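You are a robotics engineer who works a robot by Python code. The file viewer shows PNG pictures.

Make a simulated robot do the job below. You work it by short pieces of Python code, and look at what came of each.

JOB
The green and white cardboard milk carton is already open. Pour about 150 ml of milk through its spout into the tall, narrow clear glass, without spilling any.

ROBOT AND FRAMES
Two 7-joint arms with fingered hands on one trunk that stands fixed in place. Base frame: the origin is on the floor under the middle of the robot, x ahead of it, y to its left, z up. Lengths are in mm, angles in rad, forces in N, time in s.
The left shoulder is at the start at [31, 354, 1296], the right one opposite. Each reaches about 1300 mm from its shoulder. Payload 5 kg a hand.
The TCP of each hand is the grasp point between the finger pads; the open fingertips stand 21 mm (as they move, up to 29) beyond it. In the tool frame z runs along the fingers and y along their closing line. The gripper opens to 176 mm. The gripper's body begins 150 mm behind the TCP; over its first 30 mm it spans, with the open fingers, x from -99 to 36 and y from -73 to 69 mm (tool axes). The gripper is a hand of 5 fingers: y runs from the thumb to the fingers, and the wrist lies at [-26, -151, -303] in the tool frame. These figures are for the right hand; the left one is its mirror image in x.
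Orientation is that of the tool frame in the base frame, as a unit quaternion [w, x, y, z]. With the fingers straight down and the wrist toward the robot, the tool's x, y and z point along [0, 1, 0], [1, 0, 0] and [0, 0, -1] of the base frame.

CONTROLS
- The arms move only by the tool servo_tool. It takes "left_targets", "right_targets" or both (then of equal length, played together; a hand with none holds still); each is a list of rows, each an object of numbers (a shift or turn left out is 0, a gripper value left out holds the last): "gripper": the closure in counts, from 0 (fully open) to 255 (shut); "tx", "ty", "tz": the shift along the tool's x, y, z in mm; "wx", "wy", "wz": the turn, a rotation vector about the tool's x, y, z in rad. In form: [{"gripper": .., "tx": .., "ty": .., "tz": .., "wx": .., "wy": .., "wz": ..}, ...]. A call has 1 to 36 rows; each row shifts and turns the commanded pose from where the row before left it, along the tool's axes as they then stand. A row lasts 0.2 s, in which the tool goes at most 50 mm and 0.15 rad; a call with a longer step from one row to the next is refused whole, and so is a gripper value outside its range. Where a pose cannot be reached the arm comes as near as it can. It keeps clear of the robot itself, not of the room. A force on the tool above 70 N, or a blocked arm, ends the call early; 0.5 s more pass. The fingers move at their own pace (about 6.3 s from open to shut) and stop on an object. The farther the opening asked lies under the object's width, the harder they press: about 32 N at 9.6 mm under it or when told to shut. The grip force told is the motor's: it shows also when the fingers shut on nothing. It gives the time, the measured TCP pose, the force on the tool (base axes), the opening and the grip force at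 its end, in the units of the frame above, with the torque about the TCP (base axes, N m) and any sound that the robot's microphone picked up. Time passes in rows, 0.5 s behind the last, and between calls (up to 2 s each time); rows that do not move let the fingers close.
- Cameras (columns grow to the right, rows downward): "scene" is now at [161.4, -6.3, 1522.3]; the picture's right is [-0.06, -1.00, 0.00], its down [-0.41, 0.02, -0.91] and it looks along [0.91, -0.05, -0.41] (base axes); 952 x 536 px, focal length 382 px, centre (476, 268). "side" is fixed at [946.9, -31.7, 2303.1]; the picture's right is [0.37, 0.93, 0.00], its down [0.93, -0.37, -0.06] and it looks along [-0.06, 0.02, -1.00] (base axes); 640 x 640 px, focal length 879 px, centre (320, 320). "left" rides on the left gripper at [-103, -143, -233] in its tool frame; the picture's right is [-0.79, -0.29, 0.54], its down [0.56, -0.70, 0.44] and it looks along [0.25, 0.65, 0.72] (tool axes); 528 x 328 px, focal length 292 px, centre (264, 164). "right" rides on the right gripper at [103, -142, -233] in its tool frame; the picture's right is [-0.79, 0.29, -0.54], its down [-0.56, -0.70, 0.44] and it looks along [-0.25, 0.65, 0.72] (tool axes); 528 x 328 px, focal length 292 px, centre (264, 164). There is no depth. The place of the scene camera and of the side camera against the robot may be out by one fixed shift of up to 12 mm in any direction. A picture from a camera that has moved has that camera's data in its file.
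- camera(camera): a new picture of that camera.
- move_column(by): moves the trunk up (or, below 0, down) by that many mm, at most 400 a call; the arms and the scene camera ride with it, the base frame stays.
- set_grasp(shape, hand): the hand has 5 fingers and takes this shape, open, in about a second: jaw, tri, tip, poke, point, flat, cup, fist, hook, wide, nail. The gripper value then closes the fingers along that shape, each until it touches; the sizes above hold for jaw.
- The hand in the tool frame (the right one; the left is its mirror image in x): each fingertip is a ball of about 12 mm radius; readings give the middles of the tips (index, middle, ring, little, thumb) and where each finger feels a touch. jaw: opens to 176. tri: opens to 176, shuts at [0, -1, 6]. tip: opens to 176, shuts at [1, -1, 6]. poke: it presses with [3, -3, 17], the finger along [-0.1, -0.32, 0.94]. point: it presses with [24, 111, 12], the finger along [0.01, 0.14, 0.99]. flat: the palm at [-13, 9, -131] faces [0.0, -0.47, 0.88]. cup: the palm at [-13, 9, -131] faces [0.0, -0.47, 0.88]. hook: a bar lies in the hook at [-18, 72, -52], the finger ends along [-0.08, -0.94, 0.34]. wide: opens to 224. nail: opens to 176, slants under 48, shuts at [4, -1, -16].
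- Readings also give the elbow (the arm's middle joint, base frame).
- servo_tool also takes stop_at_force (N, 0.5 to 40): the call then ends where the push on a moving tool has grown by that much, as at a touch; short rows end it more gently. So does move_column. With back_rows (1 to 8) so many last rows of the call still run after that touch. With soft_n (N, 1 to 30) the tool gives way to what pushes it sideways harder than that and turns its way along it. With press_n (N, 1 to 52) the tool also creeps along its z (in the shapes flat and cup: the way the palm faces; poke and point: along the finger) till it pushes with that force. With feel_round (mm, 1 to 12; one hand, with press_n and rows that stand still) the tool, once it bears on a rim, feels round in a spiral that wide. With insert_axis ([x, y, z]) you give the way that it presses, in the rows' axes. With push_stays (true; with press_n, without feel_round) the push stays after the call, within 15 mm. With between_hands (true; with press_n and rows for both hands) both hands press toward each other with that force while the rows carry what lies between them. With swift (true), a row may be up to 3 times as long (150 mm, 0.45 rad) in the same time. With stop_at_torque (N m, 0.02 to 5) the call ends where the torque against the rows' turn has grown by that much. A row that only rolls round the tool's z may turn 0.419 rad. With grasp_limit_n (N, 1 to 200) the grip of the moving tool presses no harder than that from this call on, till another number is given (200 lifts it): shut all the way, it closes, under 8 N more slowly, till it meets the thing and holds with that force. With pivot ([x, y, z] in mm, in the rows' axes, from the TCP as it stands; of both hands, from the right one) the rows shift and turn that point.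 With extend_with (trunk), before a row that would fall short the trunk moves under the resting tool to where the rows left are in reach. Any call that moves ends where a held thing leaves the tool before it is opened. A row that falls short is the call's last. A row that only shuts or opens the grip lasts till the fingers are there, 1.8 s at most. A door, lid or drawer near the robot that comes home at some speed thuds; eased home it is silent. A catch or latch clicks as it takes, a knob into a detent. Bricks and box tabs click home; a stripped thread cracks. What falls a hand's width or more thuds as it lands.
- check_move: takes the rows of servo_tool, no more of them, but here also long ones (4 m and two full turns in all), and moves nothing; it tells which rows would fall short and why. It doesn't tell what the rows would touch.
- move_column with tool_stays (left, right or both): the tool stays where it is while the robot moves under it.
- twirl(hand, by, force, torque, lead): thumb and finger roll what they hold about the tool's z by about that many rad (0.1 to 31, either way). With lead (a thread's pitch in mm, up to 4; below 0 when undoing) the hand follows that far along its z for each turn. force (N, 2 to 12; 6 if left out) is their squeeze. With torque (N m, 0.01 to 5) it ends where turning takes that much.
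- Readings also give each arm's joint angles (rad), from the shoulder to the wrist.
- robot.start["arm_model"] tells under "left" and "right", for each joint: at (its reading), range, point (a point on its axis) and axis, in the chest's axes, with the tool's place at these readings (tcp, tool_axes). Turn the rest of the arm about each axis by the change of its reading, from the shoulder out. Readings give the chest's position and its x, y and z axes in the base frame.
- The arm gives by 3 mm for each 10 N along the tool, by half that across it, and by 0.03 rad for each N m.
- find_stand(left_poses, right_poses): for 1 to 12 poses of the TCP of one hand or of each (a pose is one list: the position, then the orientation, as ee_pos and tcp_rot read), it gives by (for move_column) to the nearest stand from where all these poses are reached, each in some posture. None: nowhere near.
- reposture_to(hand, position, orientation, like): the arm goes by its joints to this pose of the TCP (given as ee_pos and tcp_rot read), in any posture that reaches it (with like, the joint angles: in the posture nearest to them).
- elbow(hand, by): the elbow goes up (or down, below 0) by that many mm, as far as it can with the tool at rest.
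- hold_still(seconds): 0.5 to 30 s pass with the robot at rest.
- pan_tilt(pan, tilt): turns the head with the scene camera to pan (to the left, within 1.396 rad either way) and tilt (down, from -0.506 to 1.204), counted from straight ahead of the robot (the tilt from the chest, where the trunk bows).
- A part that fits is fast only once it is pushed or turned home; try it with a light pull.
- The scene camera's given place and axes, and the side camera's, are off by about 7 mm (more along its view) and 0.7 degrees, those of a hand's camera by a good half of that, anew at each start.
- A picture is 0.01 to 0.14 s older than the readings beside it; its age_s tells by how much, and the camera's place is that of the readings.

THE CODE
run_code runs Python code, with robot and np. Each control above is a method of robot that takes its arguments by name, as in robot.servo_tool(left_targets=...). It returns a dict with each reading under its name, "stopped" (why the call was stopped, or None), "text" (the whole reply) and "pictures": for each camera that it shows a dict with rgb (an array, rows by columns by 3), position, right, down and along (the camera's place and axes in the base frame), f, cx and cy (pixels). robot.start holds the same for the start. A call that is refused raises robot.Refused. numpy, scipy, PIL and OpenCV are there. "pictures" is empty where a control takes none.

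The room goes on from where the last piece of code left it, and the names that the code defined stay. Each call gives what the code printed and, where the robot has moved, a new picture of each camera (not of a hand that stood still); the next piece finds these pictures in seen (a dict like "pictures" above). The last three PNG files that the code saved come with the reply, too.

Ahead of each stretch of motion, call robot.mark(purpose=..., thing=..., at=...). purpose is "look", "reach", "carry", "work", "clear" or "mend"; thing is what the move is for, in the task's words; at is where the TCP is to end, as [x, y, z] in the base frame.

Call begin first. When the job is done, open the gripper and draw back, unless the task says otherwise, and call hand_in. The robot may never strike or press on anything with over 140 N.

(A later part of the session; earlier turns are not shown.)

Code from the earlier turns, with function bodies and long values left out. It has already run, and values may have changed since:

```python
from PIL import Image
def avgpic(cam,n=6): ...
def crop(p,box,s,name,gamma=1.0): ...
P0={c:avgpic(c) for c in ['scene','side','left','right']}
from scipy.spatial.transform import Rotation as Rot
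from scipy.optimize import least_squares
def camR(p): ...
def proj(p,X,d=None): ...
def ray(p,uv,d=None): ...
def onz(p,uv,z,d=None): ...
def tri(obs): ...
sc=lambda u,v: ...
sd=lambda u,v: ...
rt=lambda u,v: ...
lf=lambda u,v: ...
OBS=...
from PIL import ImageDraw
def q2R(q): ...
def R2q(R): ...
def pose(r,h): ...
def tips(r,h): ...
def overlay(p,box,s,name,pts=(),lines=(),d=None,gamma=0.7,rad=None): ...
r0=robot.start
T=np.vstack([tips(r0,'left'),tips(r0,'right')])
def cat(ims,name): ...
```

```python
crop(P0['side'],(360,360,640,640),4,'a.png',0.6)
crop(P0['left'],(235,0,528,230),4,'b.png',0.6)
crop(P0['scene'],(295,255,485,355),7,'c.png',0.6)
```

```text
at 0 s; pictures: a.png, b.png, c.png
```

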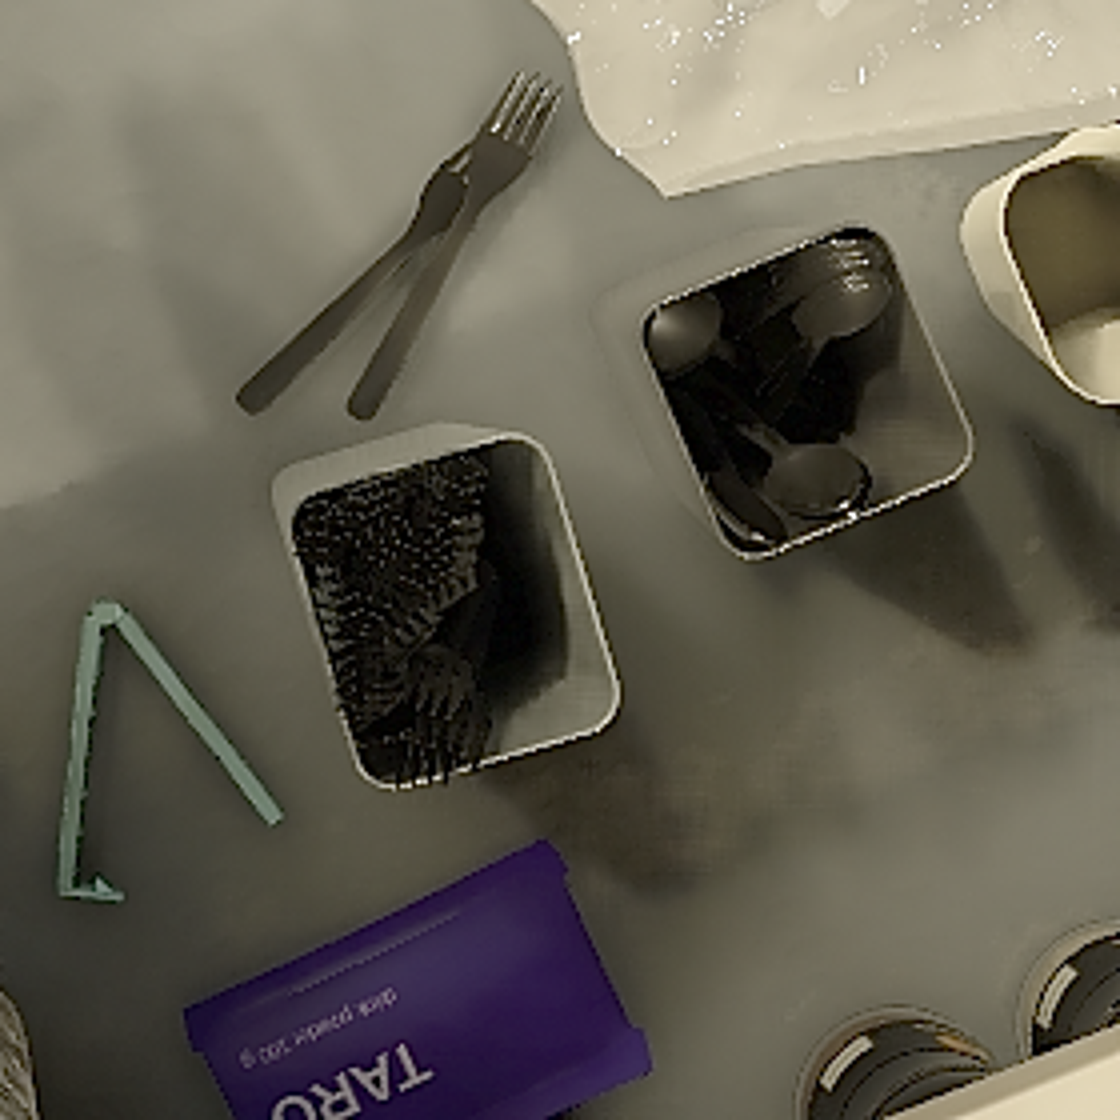

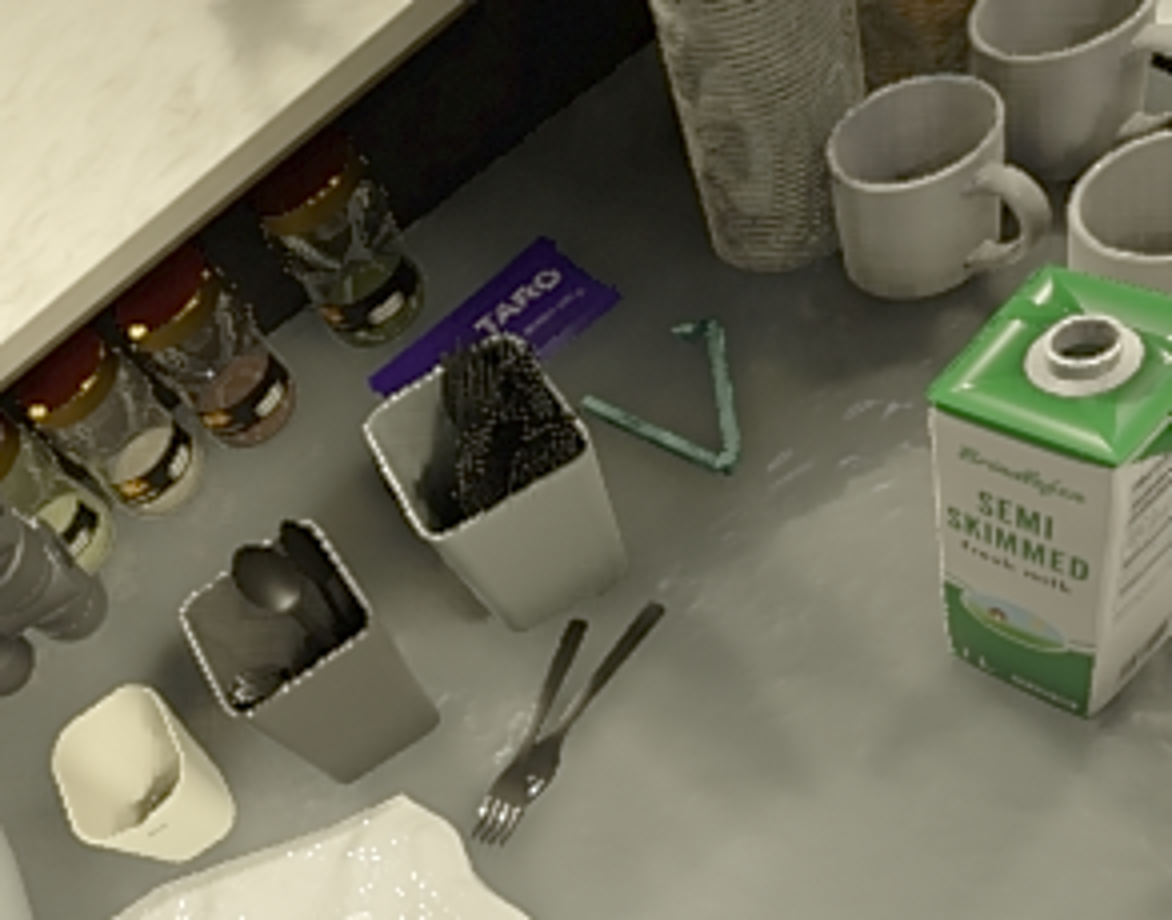

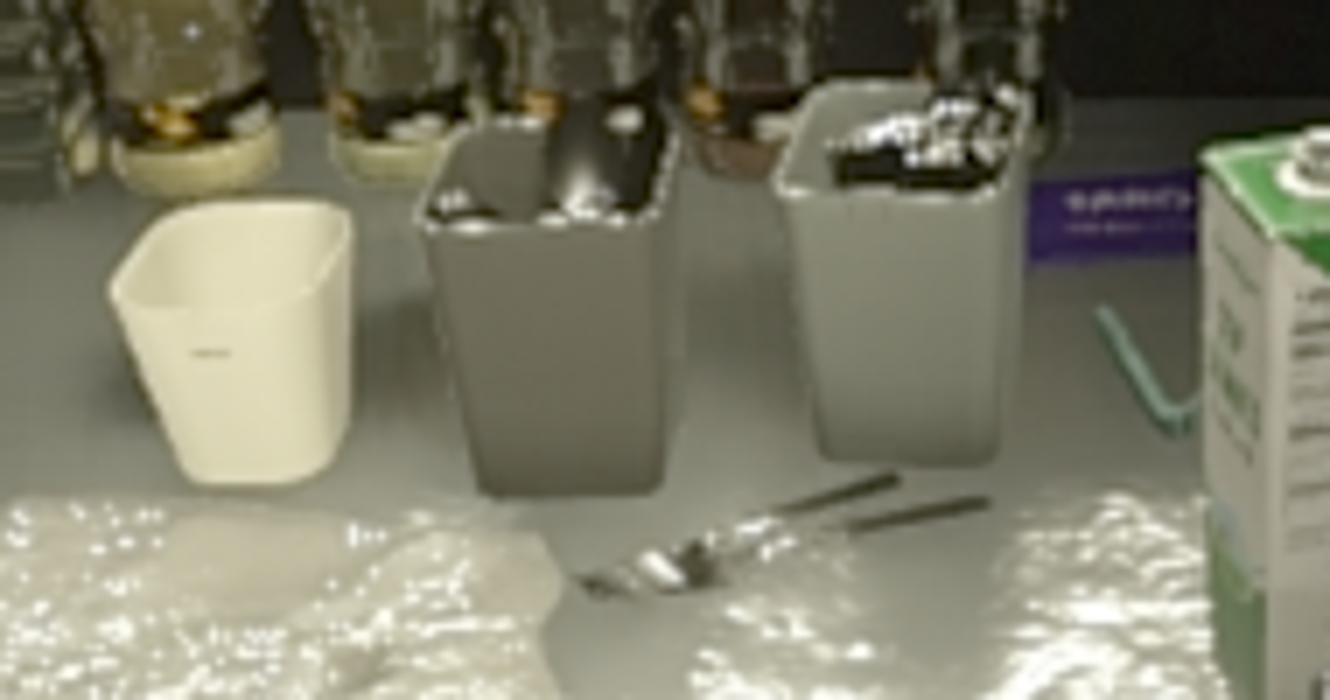

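```python
sd2=lambda u,v:(360+u/4,360+v/4); lf2=lambda u,v:(235+u/4,v/4); sc2=lambda u,v:(295+u/7,255+v/7)
sd3=lambda u,v:(110+u/4,370+v/4); rt3=lambda u,v:(150+u/5,10+v/5); sc3=lambda u,v:(480+u/6,255+v/6)
OBS.update({
'f1':dict(scene=sc2(990,501),side=sd2(243,408),left=lf2(659,604),right=rt(232,240)),
'f2':dict(scene=sc2(900,479),side=sd2(358,418),left=lf2(580,619),right=rt(152,130)),
'clip1':dict(scene=sc2(1100,308),side=sd2(277,822),left=lf2(586,399)),
'clip2':dict(scene=sc2(1180,420),side=sd2(104,610),left=lf2(728,462)),
'mat':dict(side=sd2(668,197),left=lf2(402,795)),
'bin1':dict(scene=sc2(783,190),side=sd2(536,441),left=lf2(435,538)),
'bin2':dict(scene=sc2(425,224),side=sd2(874,229),left=lf2(240,714)),
'mug1':dict(scene=sc3(303,273),side=sd3(560,630),right=rt3(317,349)),
'mug2':dict(scene=sc3(455,257),side=sd3(376,744),right=rt3(454,430)),
'mug3':dict(scene=sc3(196,159),side=sd3(765,914),right=rt3(356,192),left=lf2(916,131)),
'cc':dict(scene=sc3(693,792),side=sd3(73,92),right=rt3(221,948)),
'sc':dict(scene=sc3(690,712),side=sd3(77,192),right=rt3(285,887)),
'sp':dict(scene=sc3(778,455),side=(105.5,522.5),right=rt3(547,753)),
})
cams=['scene','side','left','right']
names=list(OBS)
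X0=np.array([tri([(P0[c],uv) for c,uv in OBS[k].items()])[0] for k in names])
def res(x):
    D=x[:24].reshape(4,6); sh=x[24:27]; X=x[27:].reshape(-1,3); r=[]
    for i,k in enumerate(names):
        for c,uv in OBS[k].items():
            r+=list((proj(P0[c],X[i],D[cams.index(c)])-uv)/0.5)
    for j,c in enumerate(cams):
        if j<2:
            r+=list((D[j,:3]-camR(P0[c]).T@sh)/np.array([3.5,3.5,6])); r+=list(D[j,3:]/0.007)
        else:
            r+=list(D[j,:3]/np.array([2,2,3.5])); r+=list(D[j,3:]/0.0045)
    r+=list(sh/5)
    g=dict(zip(names,X))
    r+=[(g['f1'][2]-2-g['cc'][2])/2,(g['Ab'][2]-g['cc'][2])/2,(g['Bb'][2]-g['cc'][2])/2]
    r+=list((g['A'][:2]-g['Ab'][:2])/1.5)+list((g['B'][:2]-g['Bb'][:2])/1.5)
    r+=[(g[k][2]-g['A'][2])/1 for k in 'BCD']
    return np.array(r)
s=least_squares(res,np.r_[np.zeros(27),X0.ravel()],x_scale='jac',loss='soft_l1')
D=dict(zip(cams,s.x[:24].reshape(4,6))); G=dict(zip(names,s.x[27:].reshape(-1,3)))
cov=np.linalg.inv(s.jac.T@s.jac); sg=np.sqrt(np.diag(cov))[27:].reshape(-1,3)
print(s.cost,len(s.fun)-len(s.x),s.x[24:27]);
for c in cams: print(c,np.round(D[c][:3],1),np.round(np.degrees(D[c][3:]),2))
for i,k in enumerate(names): print(k,np.round(G[k],1),np.round(sg[i],1),{c:np.round(proj(P0[c],G[k],D[c])-uv,1).tolist() for c,uv in OBS[k].items()})
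for a,b in ['AB','BC','CD','DA']: v=G[b]-G[a]; print(a,b,np.linalg.norm(v),np.degrees(np.arctan2(v[1],v[0])))
cat([overlay(P0['scene'],(280,160,360,250),8,'t.jpg',T,rad=12,d=D['scene']),overlay(P0['scene'],(620,230,740,350),7,'t.jpg',T,rad=12,d=D['scene'])],'a.png')
```

```text
23.983357328397922 82 [-2.0182797   0.27701201 -3.11619771]
scene [ -0.3   4.2 -10.2] [-0.27  0.04 -0.47]
side [-0.3 -0.8  9.6] [-0.02 -0.42 -0.11]
left [-0.1  0.3 -0. ] [-0.1  -0.09  0.16]
right [ 0.6 -0.4  0.1] [-0.02  0.24  0.04]
A [ 957.5  -53.6 1101.6] [3.5 2.3 4.2] {'scene': [-0.5, -0.4], 'side': [0.4, 0.4], 'right': [0.1, 0.1], 'left': [1.0, 0.2]}
B [ 977.1 -115.6 1101.5] [3.6 2.4 4.2] {'scene': [-0.0, -0.1], 'side': [-0.0, 0.2], 'right': [-0.4, -0.1]}
C [1040.7  -95.7 1102. ] [4.  2.5 4.2] {'scene': [0.3, 0.2], 'side': [-0.8, -0.0], 'right': [-0.6, 0.1], 'left': [-0.8, -0.1]}
D [1020.2  -33.7 1101.5] [3.8 2.4 4.2] {'scene': [0.8, -0.1], 'side': [0.3, -0.1], 'left': [0.1, 0.0]}
S [ 998.6  -74.8 1114.2] [3.6 2.3 4.1] {'scene': [0.1, 0.4], 'side': [0.1, -0.2], 'right': [0.5, -0.2], 'left': [-0.0, 0.0]}
Ab [957.9 -54.4 884.6] [3.8 2.6 6.3] {'scene': [0.0, 0.3], 'left': [-0.1, 0.1]}
Bb [ 977.8 -114.8  882. ] [4.  2.7 6.5] {'scene': [0.1, -0.5], 'right': [-0.2, 1.2]}
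G [ 889.8 -102.5 1029.3] [3.3 2.4 4.7] {'scene': [-0.3, 0.3], 'side': [0.0, -0.2], 'right': [0.8, -0.1]}
cap [ 934.  -219.2  893.1] [3.9 2.9 6.4] {'scene': [-0.3, -0.2], 'side': [-0.1, 0.0], 'right': [-0.0, 0.3]}
mug1 [1115.2 -221.   976.1] [4.8 3.  5.8] {'scene': [0.0, 0.3], 'side': [0.0, -0.0], 'right': [0.2, -0.2]}
mug2 [1128.7 -299.3  976.5] [5.  3.3 5.9] {'scene': [0.1, 0.1], 'side': [0.1, -0.0], 'right': [0.2, -0.1]}
mug3 [1238.7 -188.4  978. ] [5.8 3.1 6. ] {'scene': [0.7, 0.0], 'side': [0.1, -0.2], 'right': [0.7, -0.0], 'left': [-0.2, 0.2]}
f1 [1132.1   55.8  884. ] [5.2 3.  6.5] {'scene': [0.0, -0.1], 'side': [0.1, 0.0], 'left': [0.1, -0.2], 'right': [-0.2, 0.2]}
f2 [1152.7   96.4  883.1] [5.4 3.1 6.8] {'scene': [-0.2, -0.1], 'side': [-0.1, 0.1], 'left': [0.0, 0.1], 'right': [-0.0, 0.0]}
clip1 [1284.9    7.1  893.1] [6.5 3.1 7.1] {'scene': [0.5, -0.1], 'side': [0.3, -0.0], 'left': [0.2, 0.1]}
clip2 [1184.   -25.6  890.9] [5.6 2.9 6.8] {'scene': [-0.5, -0.1], 'side': [-0.0, 0.1], 'left': [0.2, 0.0]}
mat [1118.2  245.6  877.7] [5.3 3.9 8.1] {'side': [0.1, -0.0], 'left': [0.1, -0.0]}
bin1 [1163.8  140.1 1018.5] [5.1 3.1 5.4] {'scene': [-0.4, 0.2], 'side': [-0.3, 0.0], 'left': [-0.3, -0.2]}
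bin2 [1139.   282.2 1018.1] [5.  3.8 5.4] {'scene': [-0.4, 0.2], 'side': [-0.2, 0.0], 'left': [-0.2, -0.2]}
cc [ 856.6 -338.4  881.7] [3.5 3.5 6.4] {'scene': [0.1, -0.4], 'side': [-0.3, -0.1], 'right': [-0.4, -0.5]}
sc [ 895.2 -349.4  889.1] [3.8 3.5 6.5] {'scene': [0.1, -0.2], 'side': [-0.1, 0.1], 'right': [-0.7, 0.1]}
sp [1032.5 -433.5  921.1] [4.6 4.1 6.5] {'scene': [0.0, 0.2], 'side': [0.1, -0.1], 'right': [0.4, -0.1]}
A B 65.03471619905434 -72.44611741233702
B C 66.59108934725337 17.369166413295222
C D 65.2847779002238 108.23003632906044
D A 65.81860332432501 -162.42135701471537
at 0 s; pictures: a.png
```

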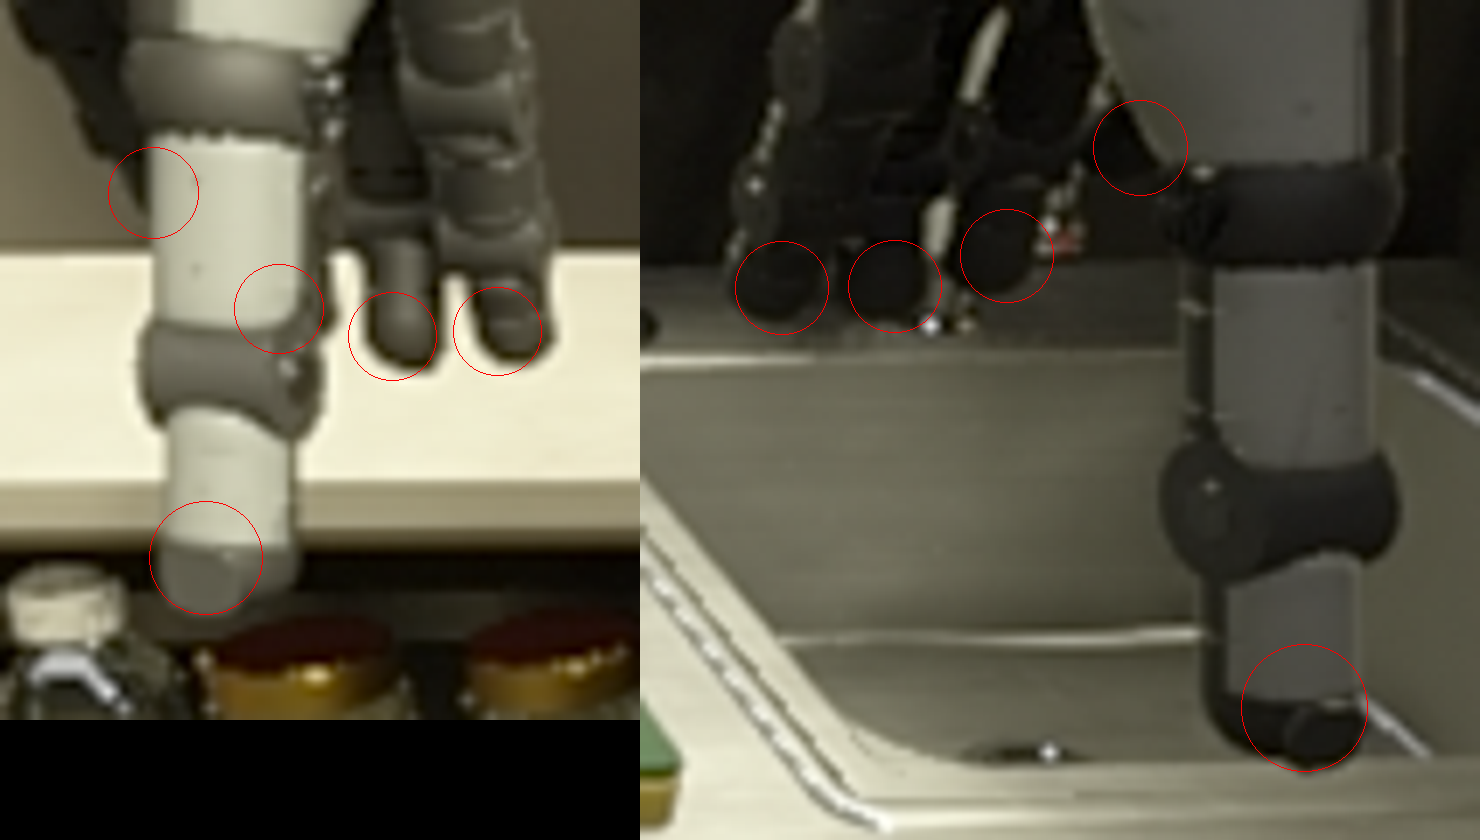

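```python
from scipy.spatial.transform import Slerp
def circ(c,r,n=60,R=np.eye(3)):
    t=np.linspace(0,2*np.pi,n); return np.array(c)+np.c_[r*np.cos(t),r*np.sin(t),0*t]@R.T
ZT=882.0; GL=G['G'].copy()
gl=[circ(GL,30.7),circ([GL[0],GL[1],ZT],29)]
cat([overlay(P0['side'],(235,325,300,390),9,'t.jpg',lines=gl,d=D['side']),overlay(P0['right'],(80,55,150,150),7,'t.jpg',lines=gl,d=D['right']),overlay(P0['scene'],(475,310,525,400),7,'t.jpg',lines=gl,d=D['scene'])],'a.png')
def Rhand(yaw,tilt):
    y=np.array([np.cos(yaw),np.sin(yaw),0]); z=np.array([np.sin(yaw),-np.cos(yaw),0]); x=np.cross(y,z)
    return np.c_[x,y,z]@Rot.from_rotvec([0,tilt,0]).as_matrix()
def rows_from(p,R,poses,grip=None):
    rows=[]
    for i,(p2,R2) in enumerate(poses):
        t=R.T@(p2-p); w=Rot.from_matrix(R.T@R2).as_rotvec()
        d=dict(zip(['tx','ty','tz','wx','wy','wz'],map(float,np.r_[t,w])))
        if grip is not None:
            g=grip[i] if hasattr(grip,'__len__') else grip
            if g is not None: d['gripper']=float(g)
        rows.append(d); p,R=p2,R2
    return rows
YAW=np.radians(17.7); CC=np.mean([G[k] for k in 'ABCD'],0)
Rg=Rhand(YAW,0); pg=np.array([CC[0],CC[1],1003.]); print(Rg,Rhand(YAW,np.pi/2),pg, Rg.T@(GL-pg))
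p0,R0=pose(r0,'left')
ppre=pg-100*Rg[:,2]+[0,0,8]
lipT=np.array([-111.,0,10.])
def pourpose(th,yaw=YAW,back=13,h=34):
    R=Rhand(yaw,th); d=Rhand(yaw,0)[:,2]
    return GL-back*d+[0,0,h]-R@lipT,R
poses=[(ppre,Rg),(pg,Rg),(pg+[0,0,40],Rg),(pg-110*Rg[:,2]+[0,0,45],Rg),pourpose(1.0,h=50),pourpose(1.35),pourpose(1.57),pourpose(1.8)]
print([np.round(p[0]) for p in poses])
print(robot.check_move(left_targets=rows_from(p0,R0,poses))['text'])
```

```text
[[ 0.          0.95266148  0.30403306]
 [ 0.          0.30403306 -0.95266148]
 [-1.          0.          0.        ]] [[-3.04033061e-01  9.52661481e-01  6.75089009e-17]
 [ 9.52661481e-01  3.04033061e-01 -2.11533342e-16]
 [-2.22044605e-16  0.00000000e+00 -1.00000000e+00]] [ 998.87173717  -74.64367038 1003.        ] [ -26.29272609 -112.38443982   -6.6017728 ]
[array([ 968.,   21., 1011.]), array([ 999.,  -75., 1003.]), array([ 999.,  -75., 1043.]), array([ 965.,   30., 1048.]), array([ 856.,    4., 1028.]), array([ 852.,   15., 1049.]), array([ 852.,   16., 1073.]), array([ 854.,   11., 1098.])]
every row is in reach
left fingertips at the last pose, as now bent (base frame): [[950.0, 33.0, 1092.0], [941.0, 61.0, 1097.0], [934.0, 87.0, 1111.0], [925.0, 104.0, 1148.0], [755.0, -18.0, 1096.0]]
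at 0 s; pictures: scene, side, a.png
```

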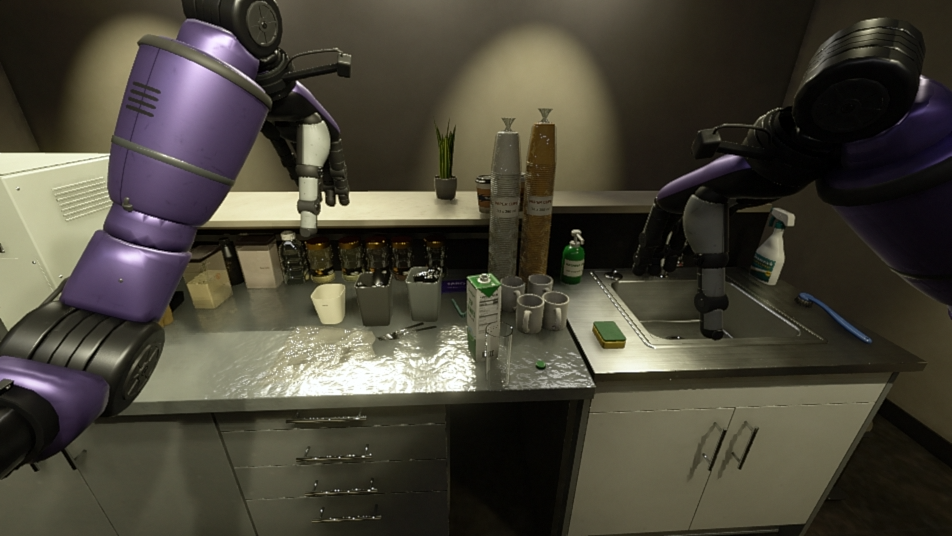

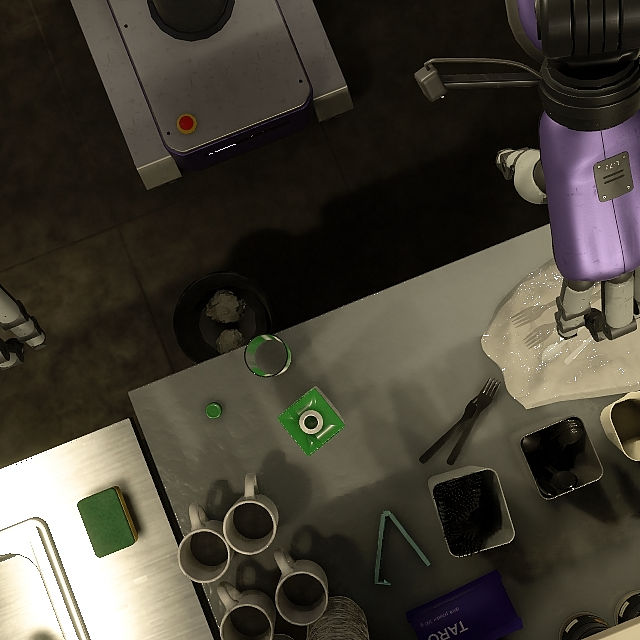

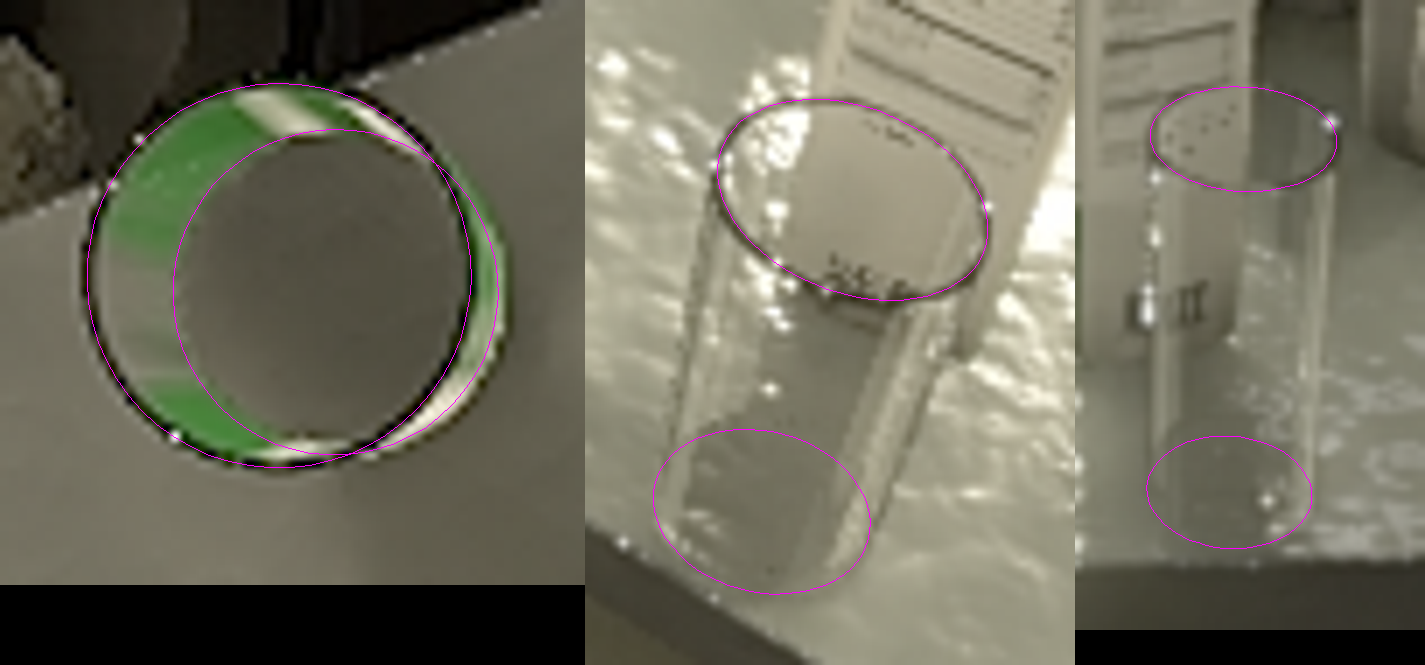

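```python
rb=robot.hold_still(seconds=2); print(rb['text'])
F0=np.array(rb['left_force']);T0=np.array(rb['left_torque'])
def ease(n):
    t=np.arange(1,n+1)/n; return t*t*(3-2*t)
def bez(P,s):
    P=[np.array(p,float) for p in P]
    while len(P)>1: P=[(1-s)*a+s*b for a,b in zip(P[:-1],P[1:])]
    return P[0]
def slerp(Ra,Rb,s): return Ra@Rot.from_rotvec(s*Rot.from_matrix(Ra.T@Rb).as_rotvec()).as_matrix()
cmd=list(pose(rb,'left'))
def show(r):
    print({k:r[k] for k in r if k in('stopped','clock','chest position') or (k.startswith('left') and k not in('left_shape',)) or 'sound' in k})
def go(poses,grip=None,**kw):
    global last
    rows=rows_from(cmd[0],cmd[1],poses,grip)
    r=robot.servo_tool(left_targets=rows,**kw); last=r
    cmd[0],cmd[1]=poses[-1][0].copy(),poses[-1][1].copy()
    p,R=pose(r,'left')
    print('t',r['clock'],'err',np.round(p-cmd[0],1),np.round(np.degrees(Rot.from_matrix(cmd[1].T@R).as_rotvec()),2),'stopped',r['stopped'])
    return r
ppre=pg-75*Rg[:,2]+[0,0,6]
pa,Ra=cmd
poses=[(bez([pa,pa+[10,-30,-150],ppre-110*Rg[:,2]+[0,0,25],ppre],s),slerp(Ra,Rg,s)) for s in ease(22)]
print(robot.check_move(left_targets=rows_from(pa,Ra,poses))['text'])
robot.mark(purpose='reach',thing='milk carton',at=pg.tolist())
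r=go(poses,grip=122); print(r['text'])
```

```text
clock: 2.0
left_ee_pos: [894.5, 253.7, 1311.3]
left_tcp_rot: [-0.001, 0.706, 0.708, 0.0]
left_force: [0.5, -0.1, -0.2]
left_mean force: [-0.07, 0.01, 0.15]
left_torque: [-0.03, 0.0, 0.04]
left_width: 175.8
left_gripper_force: 0.0
left_shape: jaw
left_fingertips: [[-10.3, 100.0, 5.9], [18.5, 100.2, 7.1], [48.2, 101.2, -0.4], [74.9, 98.0, -32.9], [-0.3, -100.7, 3.7]]
left_joint angles: [1.435, 0.206, -0.417, 1.452, 0.476, -2.047, 0.428]
left_elbow: [523.7, 442.3, 1240.1]
right_ee_pos: [670.7, -352.8, 1235.6]
right_tcp_rot: [0.0, 0.708, 0.707, -0.001]
right_force: [-0.9, 0.1, 0.3]
right_mean force: [0.25, 0.03, -0.13]
right_torque: [0.02, -0.02, 0.0]
right_width: 175.5
right_gripper_force: 0.0
right_shape: jaw
right_fingertips: [[11.6, 99.1, 6.7], [-19.1, 99.9, 7.2], [-48.0, 100.8, -0.7], [-75.2, 98.7, -31.7], [-0.2, -101.4, 3.5]]
right_joint angles: [1.34, 0.791, -0.602, 2.133, 1.117, -2.03, 0.922]
right_elbow: [392.8, -696.2, 1224.1]
trunk travel left (down, up): [-455.0, 346.0]
chest position: [30.2, -0.2, 1296.9]
chest axes: [[0.9982, -0.0002, -0.0598], [0.0002, 1.0, 0.0], [0.0598, 0.0, 0.9982]]
head pan, tilt: [-0.056, 0.407]
every row is in reach
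left fingertips at the last pose, as now bent (base frame): [[1072.0, 22.0, 1021.0], [1072.0, 21.0, 991.0], [1071.0, 28.0, 962.0], [1059.0, 57.0, 935.0], [880.0, -37.0, 1010.0]]
t 7.7 err [-0.4  0.7  0.5] [-0.02  0.1   0.13] stopped None
clock: 7.7
left_ee_pos: [975.7, -2.5, 1009.5]
left_tcp_rot: [0.571, 0.418, 0.571, -0.416]
left_force: [-0.6, -1.5, -0.5]
left_torque: [-0.09, -0.04, 0.02]
left_width: 91.3
left_gripper_force: 0.0
left_shape: jaw
left_fingertips: [[-9.6, 57.9, 6.9], [19.0, 58.0, 7.2], [47.4, 58.9, 0.9], [75.1, 63.6, -20.2], [-0.1, -60.3, 4.7]]
left_joint angles: [0.588, 0.178, -0.468, 1.461, 0.897, -0.328, 1.084]
left_elbow: [316.0, 426.8, 890.4]
right_ee_pos: [670.7, -352.9, 1235.7]
right_tcp_rot: [0.0, 0.708, 0.707, -0.001]
right_force: [0.3, 0.5, -1.3]
right_torque: [0.0, 0.0, 0.02]
right_width: 175.5
right_gripper_force: 0.1
right_shape: jaw
right_fingertips: [[11.6, 99.1, 6.7], [-19.1, 99.9, 7.2], [-48.0, 100.8, -0.7], [-75.2, 98.7, -31.7], [-0.2, -101.4, 3.5]]
right_joint angles: [1.34, 0.791, -0.602, 2.131, 1.117, -2.03, 0.922]
right_elbow: [392.8, -696.2, 1224.1]
left joints allow a turn about the tool's z of: [0.175, -2.443]
trunk travel left (down, up): [-455.0, 346.0]
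chest position: [30.1, -0.3, 1296.8]
chest axes: [[0.9982, -0.0002, -0.0597], [0.0002, 1.0, 0.0001], [0.0597, -0.0001, 0.9982]]
head pan, tilt: [-0.056, 0.407]
at 8 s; pictures: scene, left, side
```

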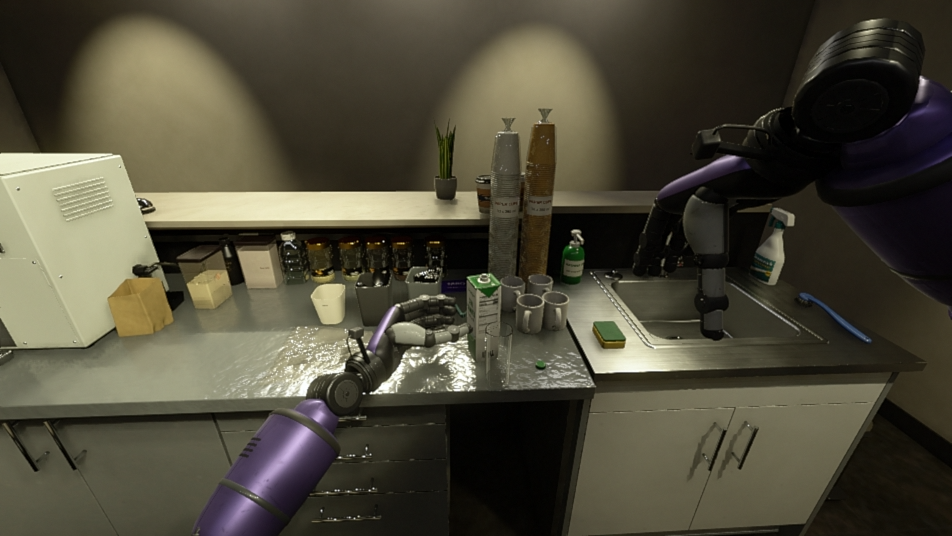

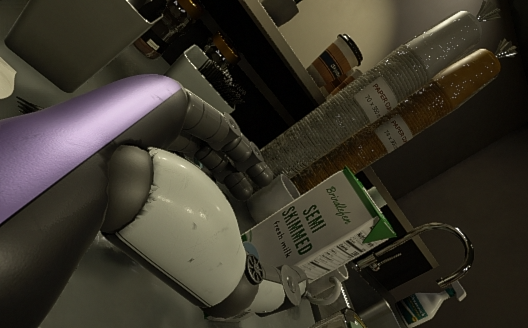

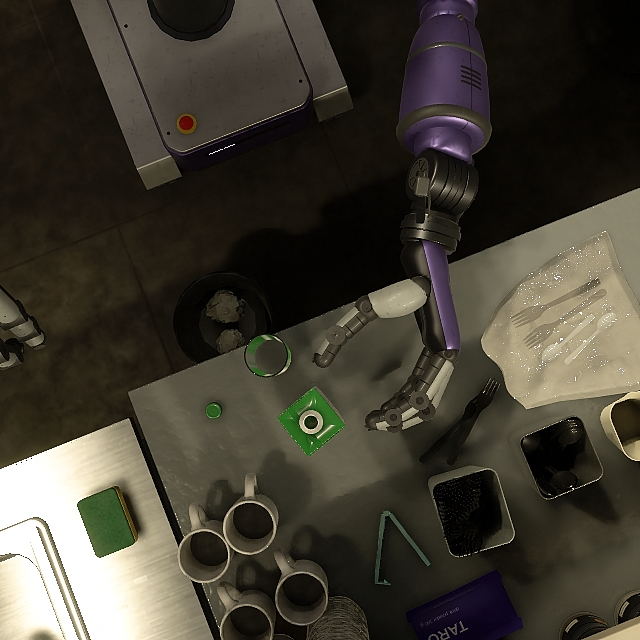

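```python
import cv2
P1={c:avgpic(c,4) for c in cams}; r1=r
p1,R1=pose(r1,'left')
def rect(p,d,O,eu,ev,ur,vr,s,gamma=0.6):
    U,V=np.meshgrid(np.arange(ur[0],ur[1],1/s),np.arange(vr[0],vr[1],1/s))
    X=O+U[...,None]*eu+V[...,None]*ev
    uv=(proj(p,X,d)-0.5).astype(np.float32)
    a=cv2.remap(np.asarray(p['rgb'],np.float32),uv[...,0],uv[...,1],cv2.INTER_CUBIC).clip(0,255)
    return Image.fromarray((255*(a/255)**gamma).astype(np.uint8))
im=rect(P1['side'],D['side'],p1,-R1[:,2],R1[:,1],(-130,130),(-160,110),4); dr=ImageDraw.Draw(im)
for v in range(-160,110,20): dr.line([(0,(v+160)*4),(1040,(v+160)*4)],fill=(255,255,0) if v==0 else (0,160,255)); dr.text((2,(v+160)*4),str(v))
for u in range(-120,130,20): dr.line([((u+130)*4,0),((u+130)*4,1080)],fill=(0,160,255)); dr.text(((u+130)*4+2,12),str(-u))
for t in r1['left_fingertips']:
    u,v=(-t[2]+130)*4,(t[1]+160)*4; dr.ellipse([u-48,v-48,u+48,v+48],outline=(255,0,0))
im.save('a.png')
def box(c,R,w=33,z0=0,z1=219.5):
    pts=lambda z:[c+R@np.array([a*w,b*w,z]) for a,b in[(-1,-1),(1,-1),(1,1),(-1,1),(-1,-1)]]
    A,B=pts(z0),pts(z1); return [A,B]+[[A[i],B[i]] for i in range(4)]+[circ(c+R@np.array([0,0,232.2]),11,24,R)]
RC0=Rot.from_rotvec([0,0,YAW]).as_matrix(); C0=np.array([CC[0],CC[1],ZT])
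overlay(P1['left'],(230,150,410,328),6,'b.png',lines=box(C0,RC0)+gl,d=D['left'],gamma=0.6)
```

```text
at 8 s; pictures: a.png, b.png
```

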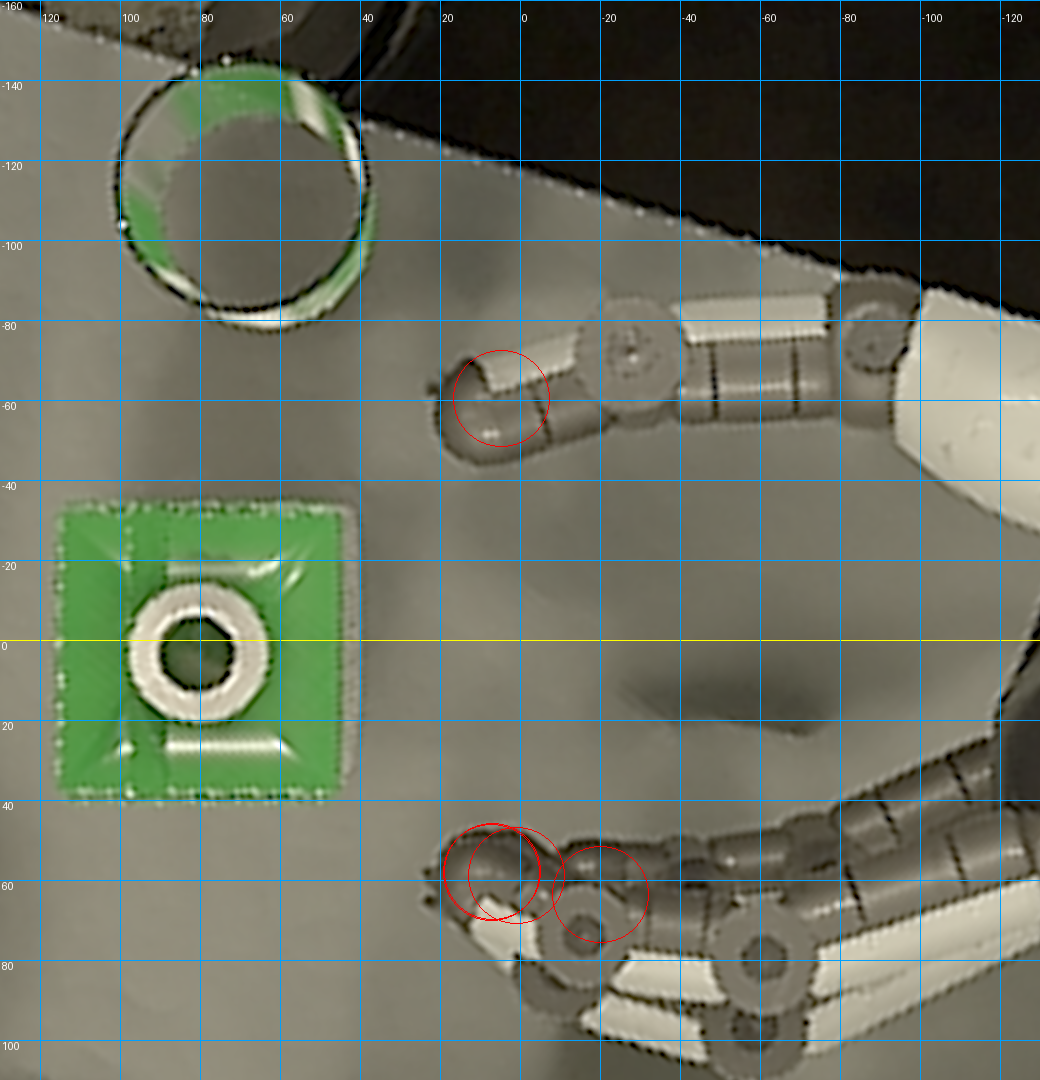

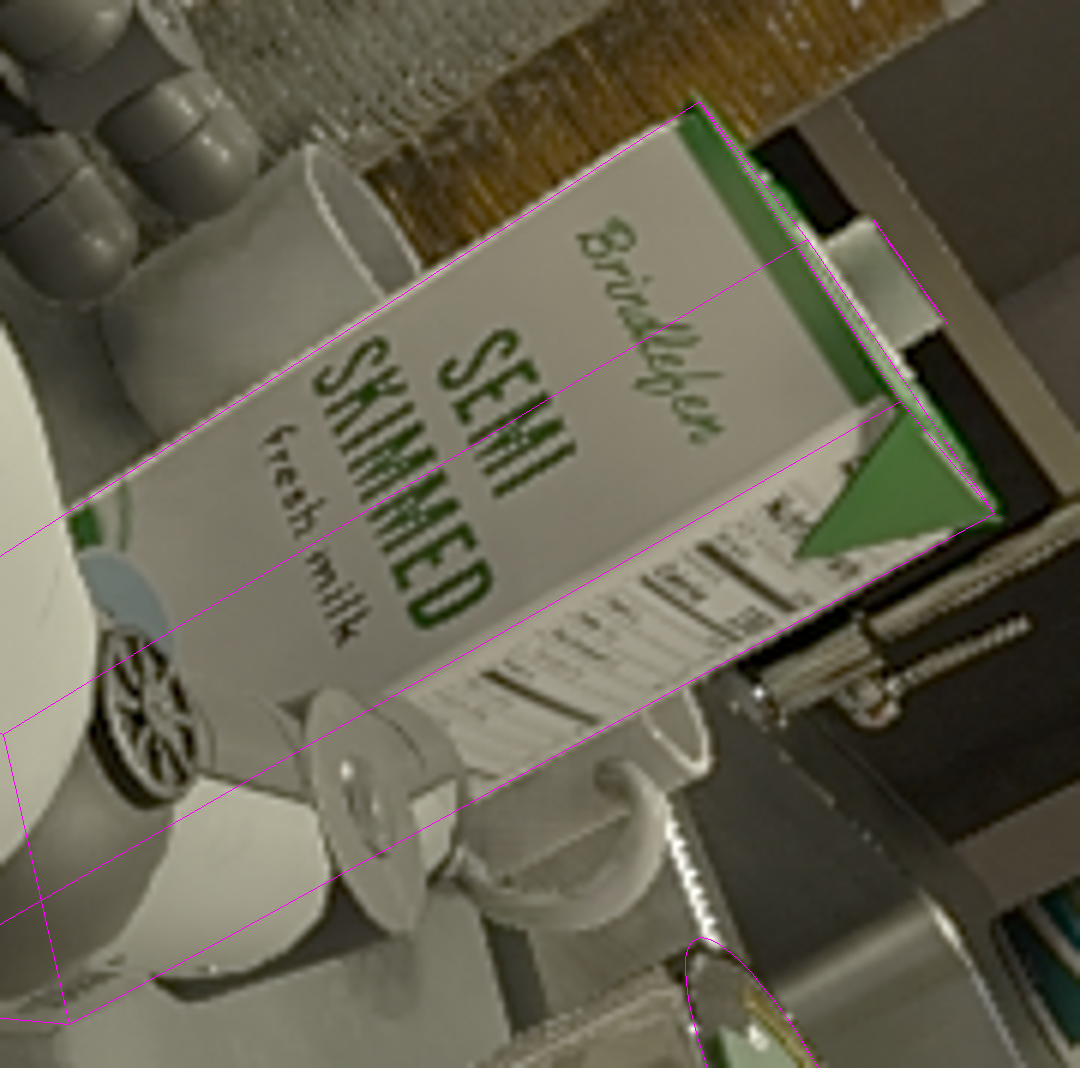

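```python
pg=np.array([CC[0],CC[1],1003.])-6*Rg[:,2]
robot.mark(purpose='reach',thing='milk carton',at=pg.tolist())
pa=cmd[0].copy()
r=go([(pa+(pg-pa)*s,Rg) for s in ease(8)],grip=142); show(r)
def topview(r,name='a.png'):
    p1,R1=pose(r,'left'); pic=avgpic('side',3)
    im=rect(pic,D['side'],p1,-R1[:,2],R1[:,1],(-70,110),(-160,90),4); dr=ImageDraw.Draw(im)
    for v in range(-160,90,20): dr.line([(0,(v+160)*4),(1040,(v+160)*4)],fill=(255,255,0) if v==0 else (0,160,255)); dr.text((2,(v+160)*4),str(v))
    for u in range(-60,110,20): dr.line([((u+70)*4,0),((u+70)*4,1080)],fill=(0,160,255)); dr.text(((u+70)*4+2,12),str(-u))
    im.save(name)
topview(r)
P2={c:avgpic(c,3) for c in cams}; r2=r
overlay(P2['left'],(230,100,430,328),5,'b.png',lines=box(C0,RC0)+gl,d=D['left'],gamma=0.6)
```

```text
t 9.8 err [-1.  -0.5  0.2] [-0.02 -0.04  0.23] stopped None
{'stopped': None, 'clock': 9.8, 'left_ee_pos': [996.0, -69.4, 1003.2], 'left_tcp_rot': [0.572, 0.418, 0.57, -0.416], 'left_force': [0.0, -0.3, -0.9], 'left_torque': [0.03, 0.0, -0.01], 'left_width': 77.8, 'left_gripper_force': 0.2, 'left_fingertips': [[-10.7, 50.8, 7.0], [18.5, 50.7, 7.1], [47.5, 51.3, 0.5], [74.6, 56.0, -20.8], [-0.5, -51.7, 4.5]], 'left_joint angles': [0.639, 0.065, -0.485, 1.337, 0.85, -0.291, 1.054], 'left_elbow': [338.0, 369.5, 898.5], "left joints allow a turn about the tool's z of": [1.047, -2.094], 'chest position': [30.1, -0.3, 1296.8]}
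at 10 s; pictures: scene, left, side, a.png, b.png
```

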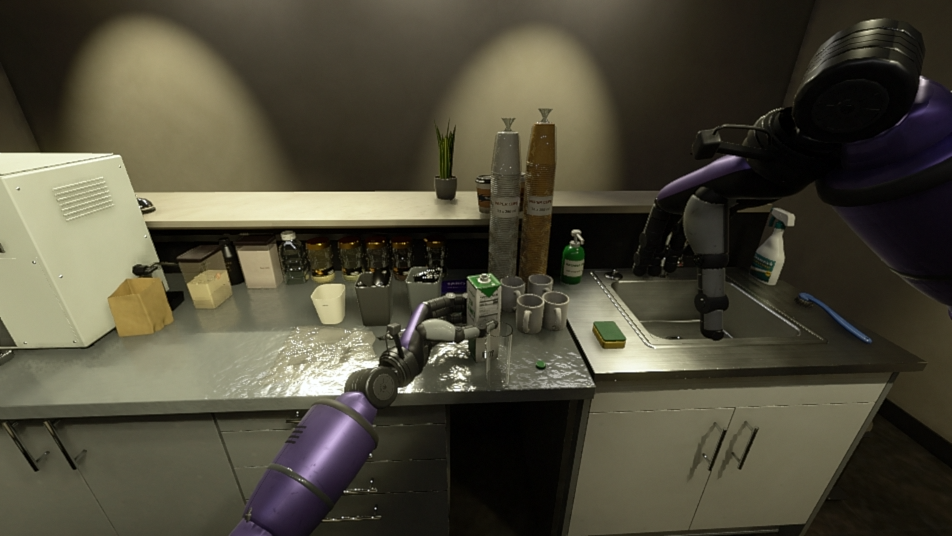

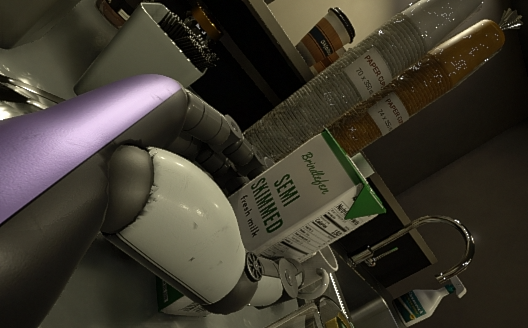

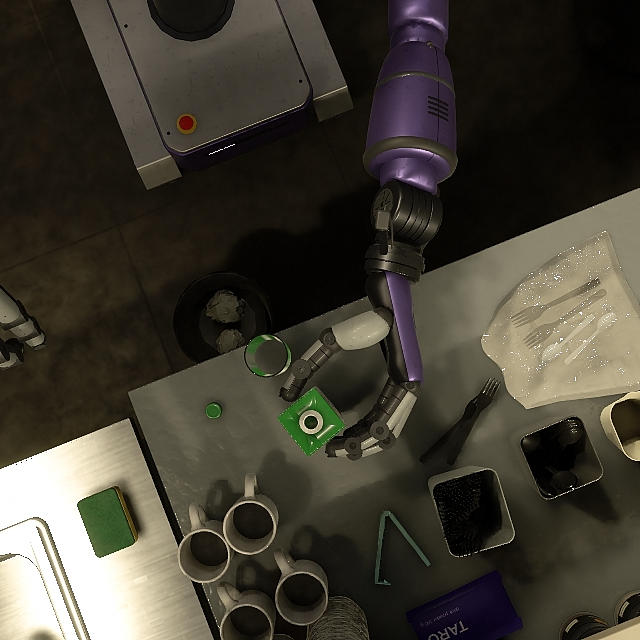

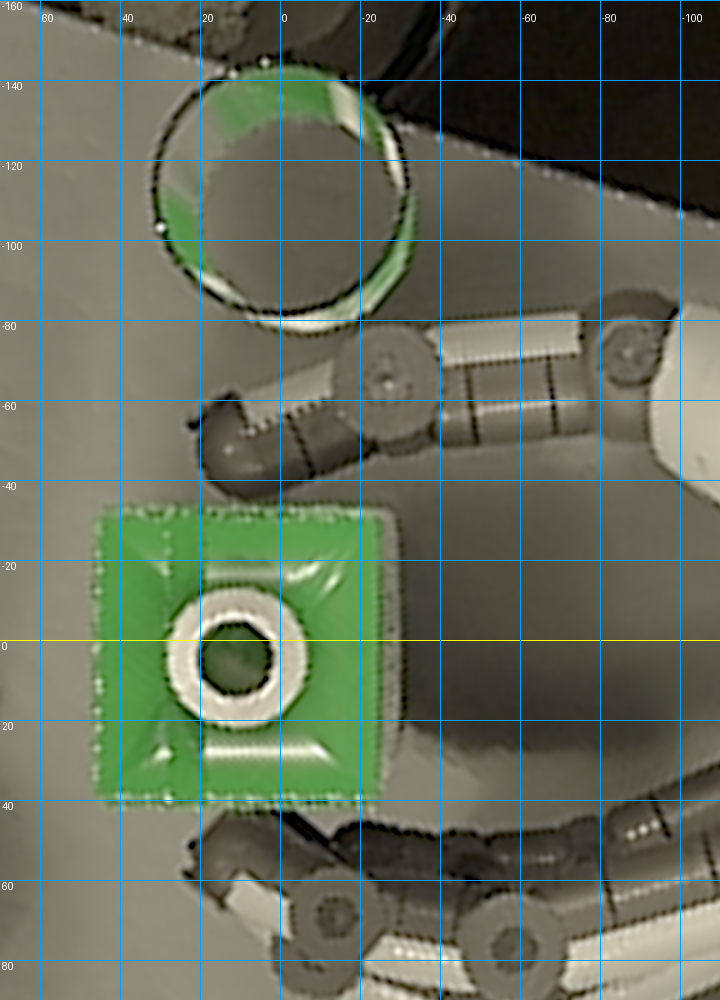

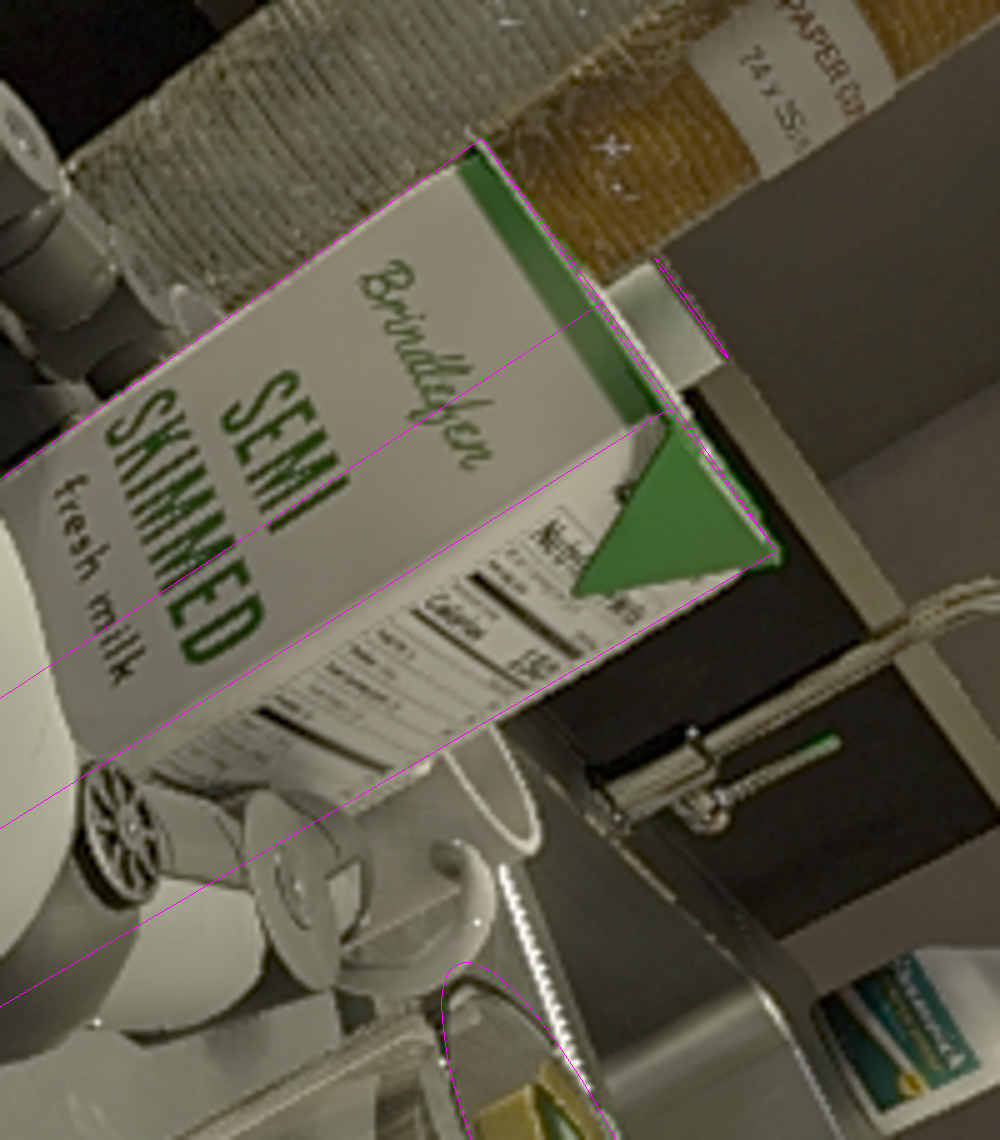

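```python
r=go([(pg,Rg)]*3,grip=255,grasp_limit_n=28); print(r['text'])
P3={c:avgpic(c,3) for c in cams}; r3=r
overlay(P3['left'],(130,100,430,328),4,'b.png',lines=box(C0,RC0)+gl,d=D['left'],gamma=0.6)
topview(r)
```

```text
t 11.4 err [-1.1 -0.8  0.2] [0.05 0.07 0.65] stopped None
clock: 11.4
left_ee_pos: [995.9, -69.7, 1003.2]
left_tcp_rot: [0.573, 0.421, 0.569, -0.414]
left_force: [1.3, 0.2, 0.3]
left_mean force: [0.36, 0.4, 0.12]
left_torque: [0.12, -0.24, -0.02]
left_width: 59.9
left_gripper_force: 27.8
left_shape: jaw
left_fingertips: [[-10.8, 42.0, 7.0], [20.8, 40.8, 6.7], [47.9, 41.1, 1.0], [74.8, 39.3, -20.8], [0.0, -46.1, 4.0]]
left_touch: [[-10.3, 31.1, 7.7], [18.8, 30.3, 7.2], [47.7, 30.8, 1.2], [73.8, 31.4, -16.6], [0.6, -36.8, 5.5]]
left_joint angles: [0.639, 0.066, -0.489, 1.337, 0.85, -0.286, 1.051]
left_elbow: [341.6, 371.5, 899.4]
right_ee_pos: [670.7, -352.9, 1235.6]
right_tcp_rot: [0.0, 0.708, 0.707, -0.001]
right_force: [0.7, 0.2, -0.6]
right_mean force: [-0.07, -0.15, 0.13]
right_torque: [0.02, 0.0, 0.0]
right_width: 175.5
right_gripper_force: 0.1
right_shape: jaw
right_fingertips: [[11.6, 99.1, 6.7], [-19.1, 99.9, 7.2], [-48.0, 100.8, -0.7], [-75.2, 98.7, -31.7], [-0.2, -101.4, 3.5]]
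right_joint angles: [1.34, 0.791, -0.602, 2.133, 1.117, -2.03, 0.922]
right_elbow: [392.8, -696.2, 1224.1]
left joints allow a turn about the tool's z of: [1.047, -2.094]
trunk travel left (down, up): [-455.0, 346.0]
chest position: [30.1, -0.3, 1296.8]
chest axes: [[0.9982, -0.0001, -0.0598], [0.0001, 1.0, 0.0001], [0.0598, -0.0001, 0.9982]]
head pan, tilt: [-0.056, 0.407]
at 11 s; pictures: scene, left, side, b.png, a.png
```

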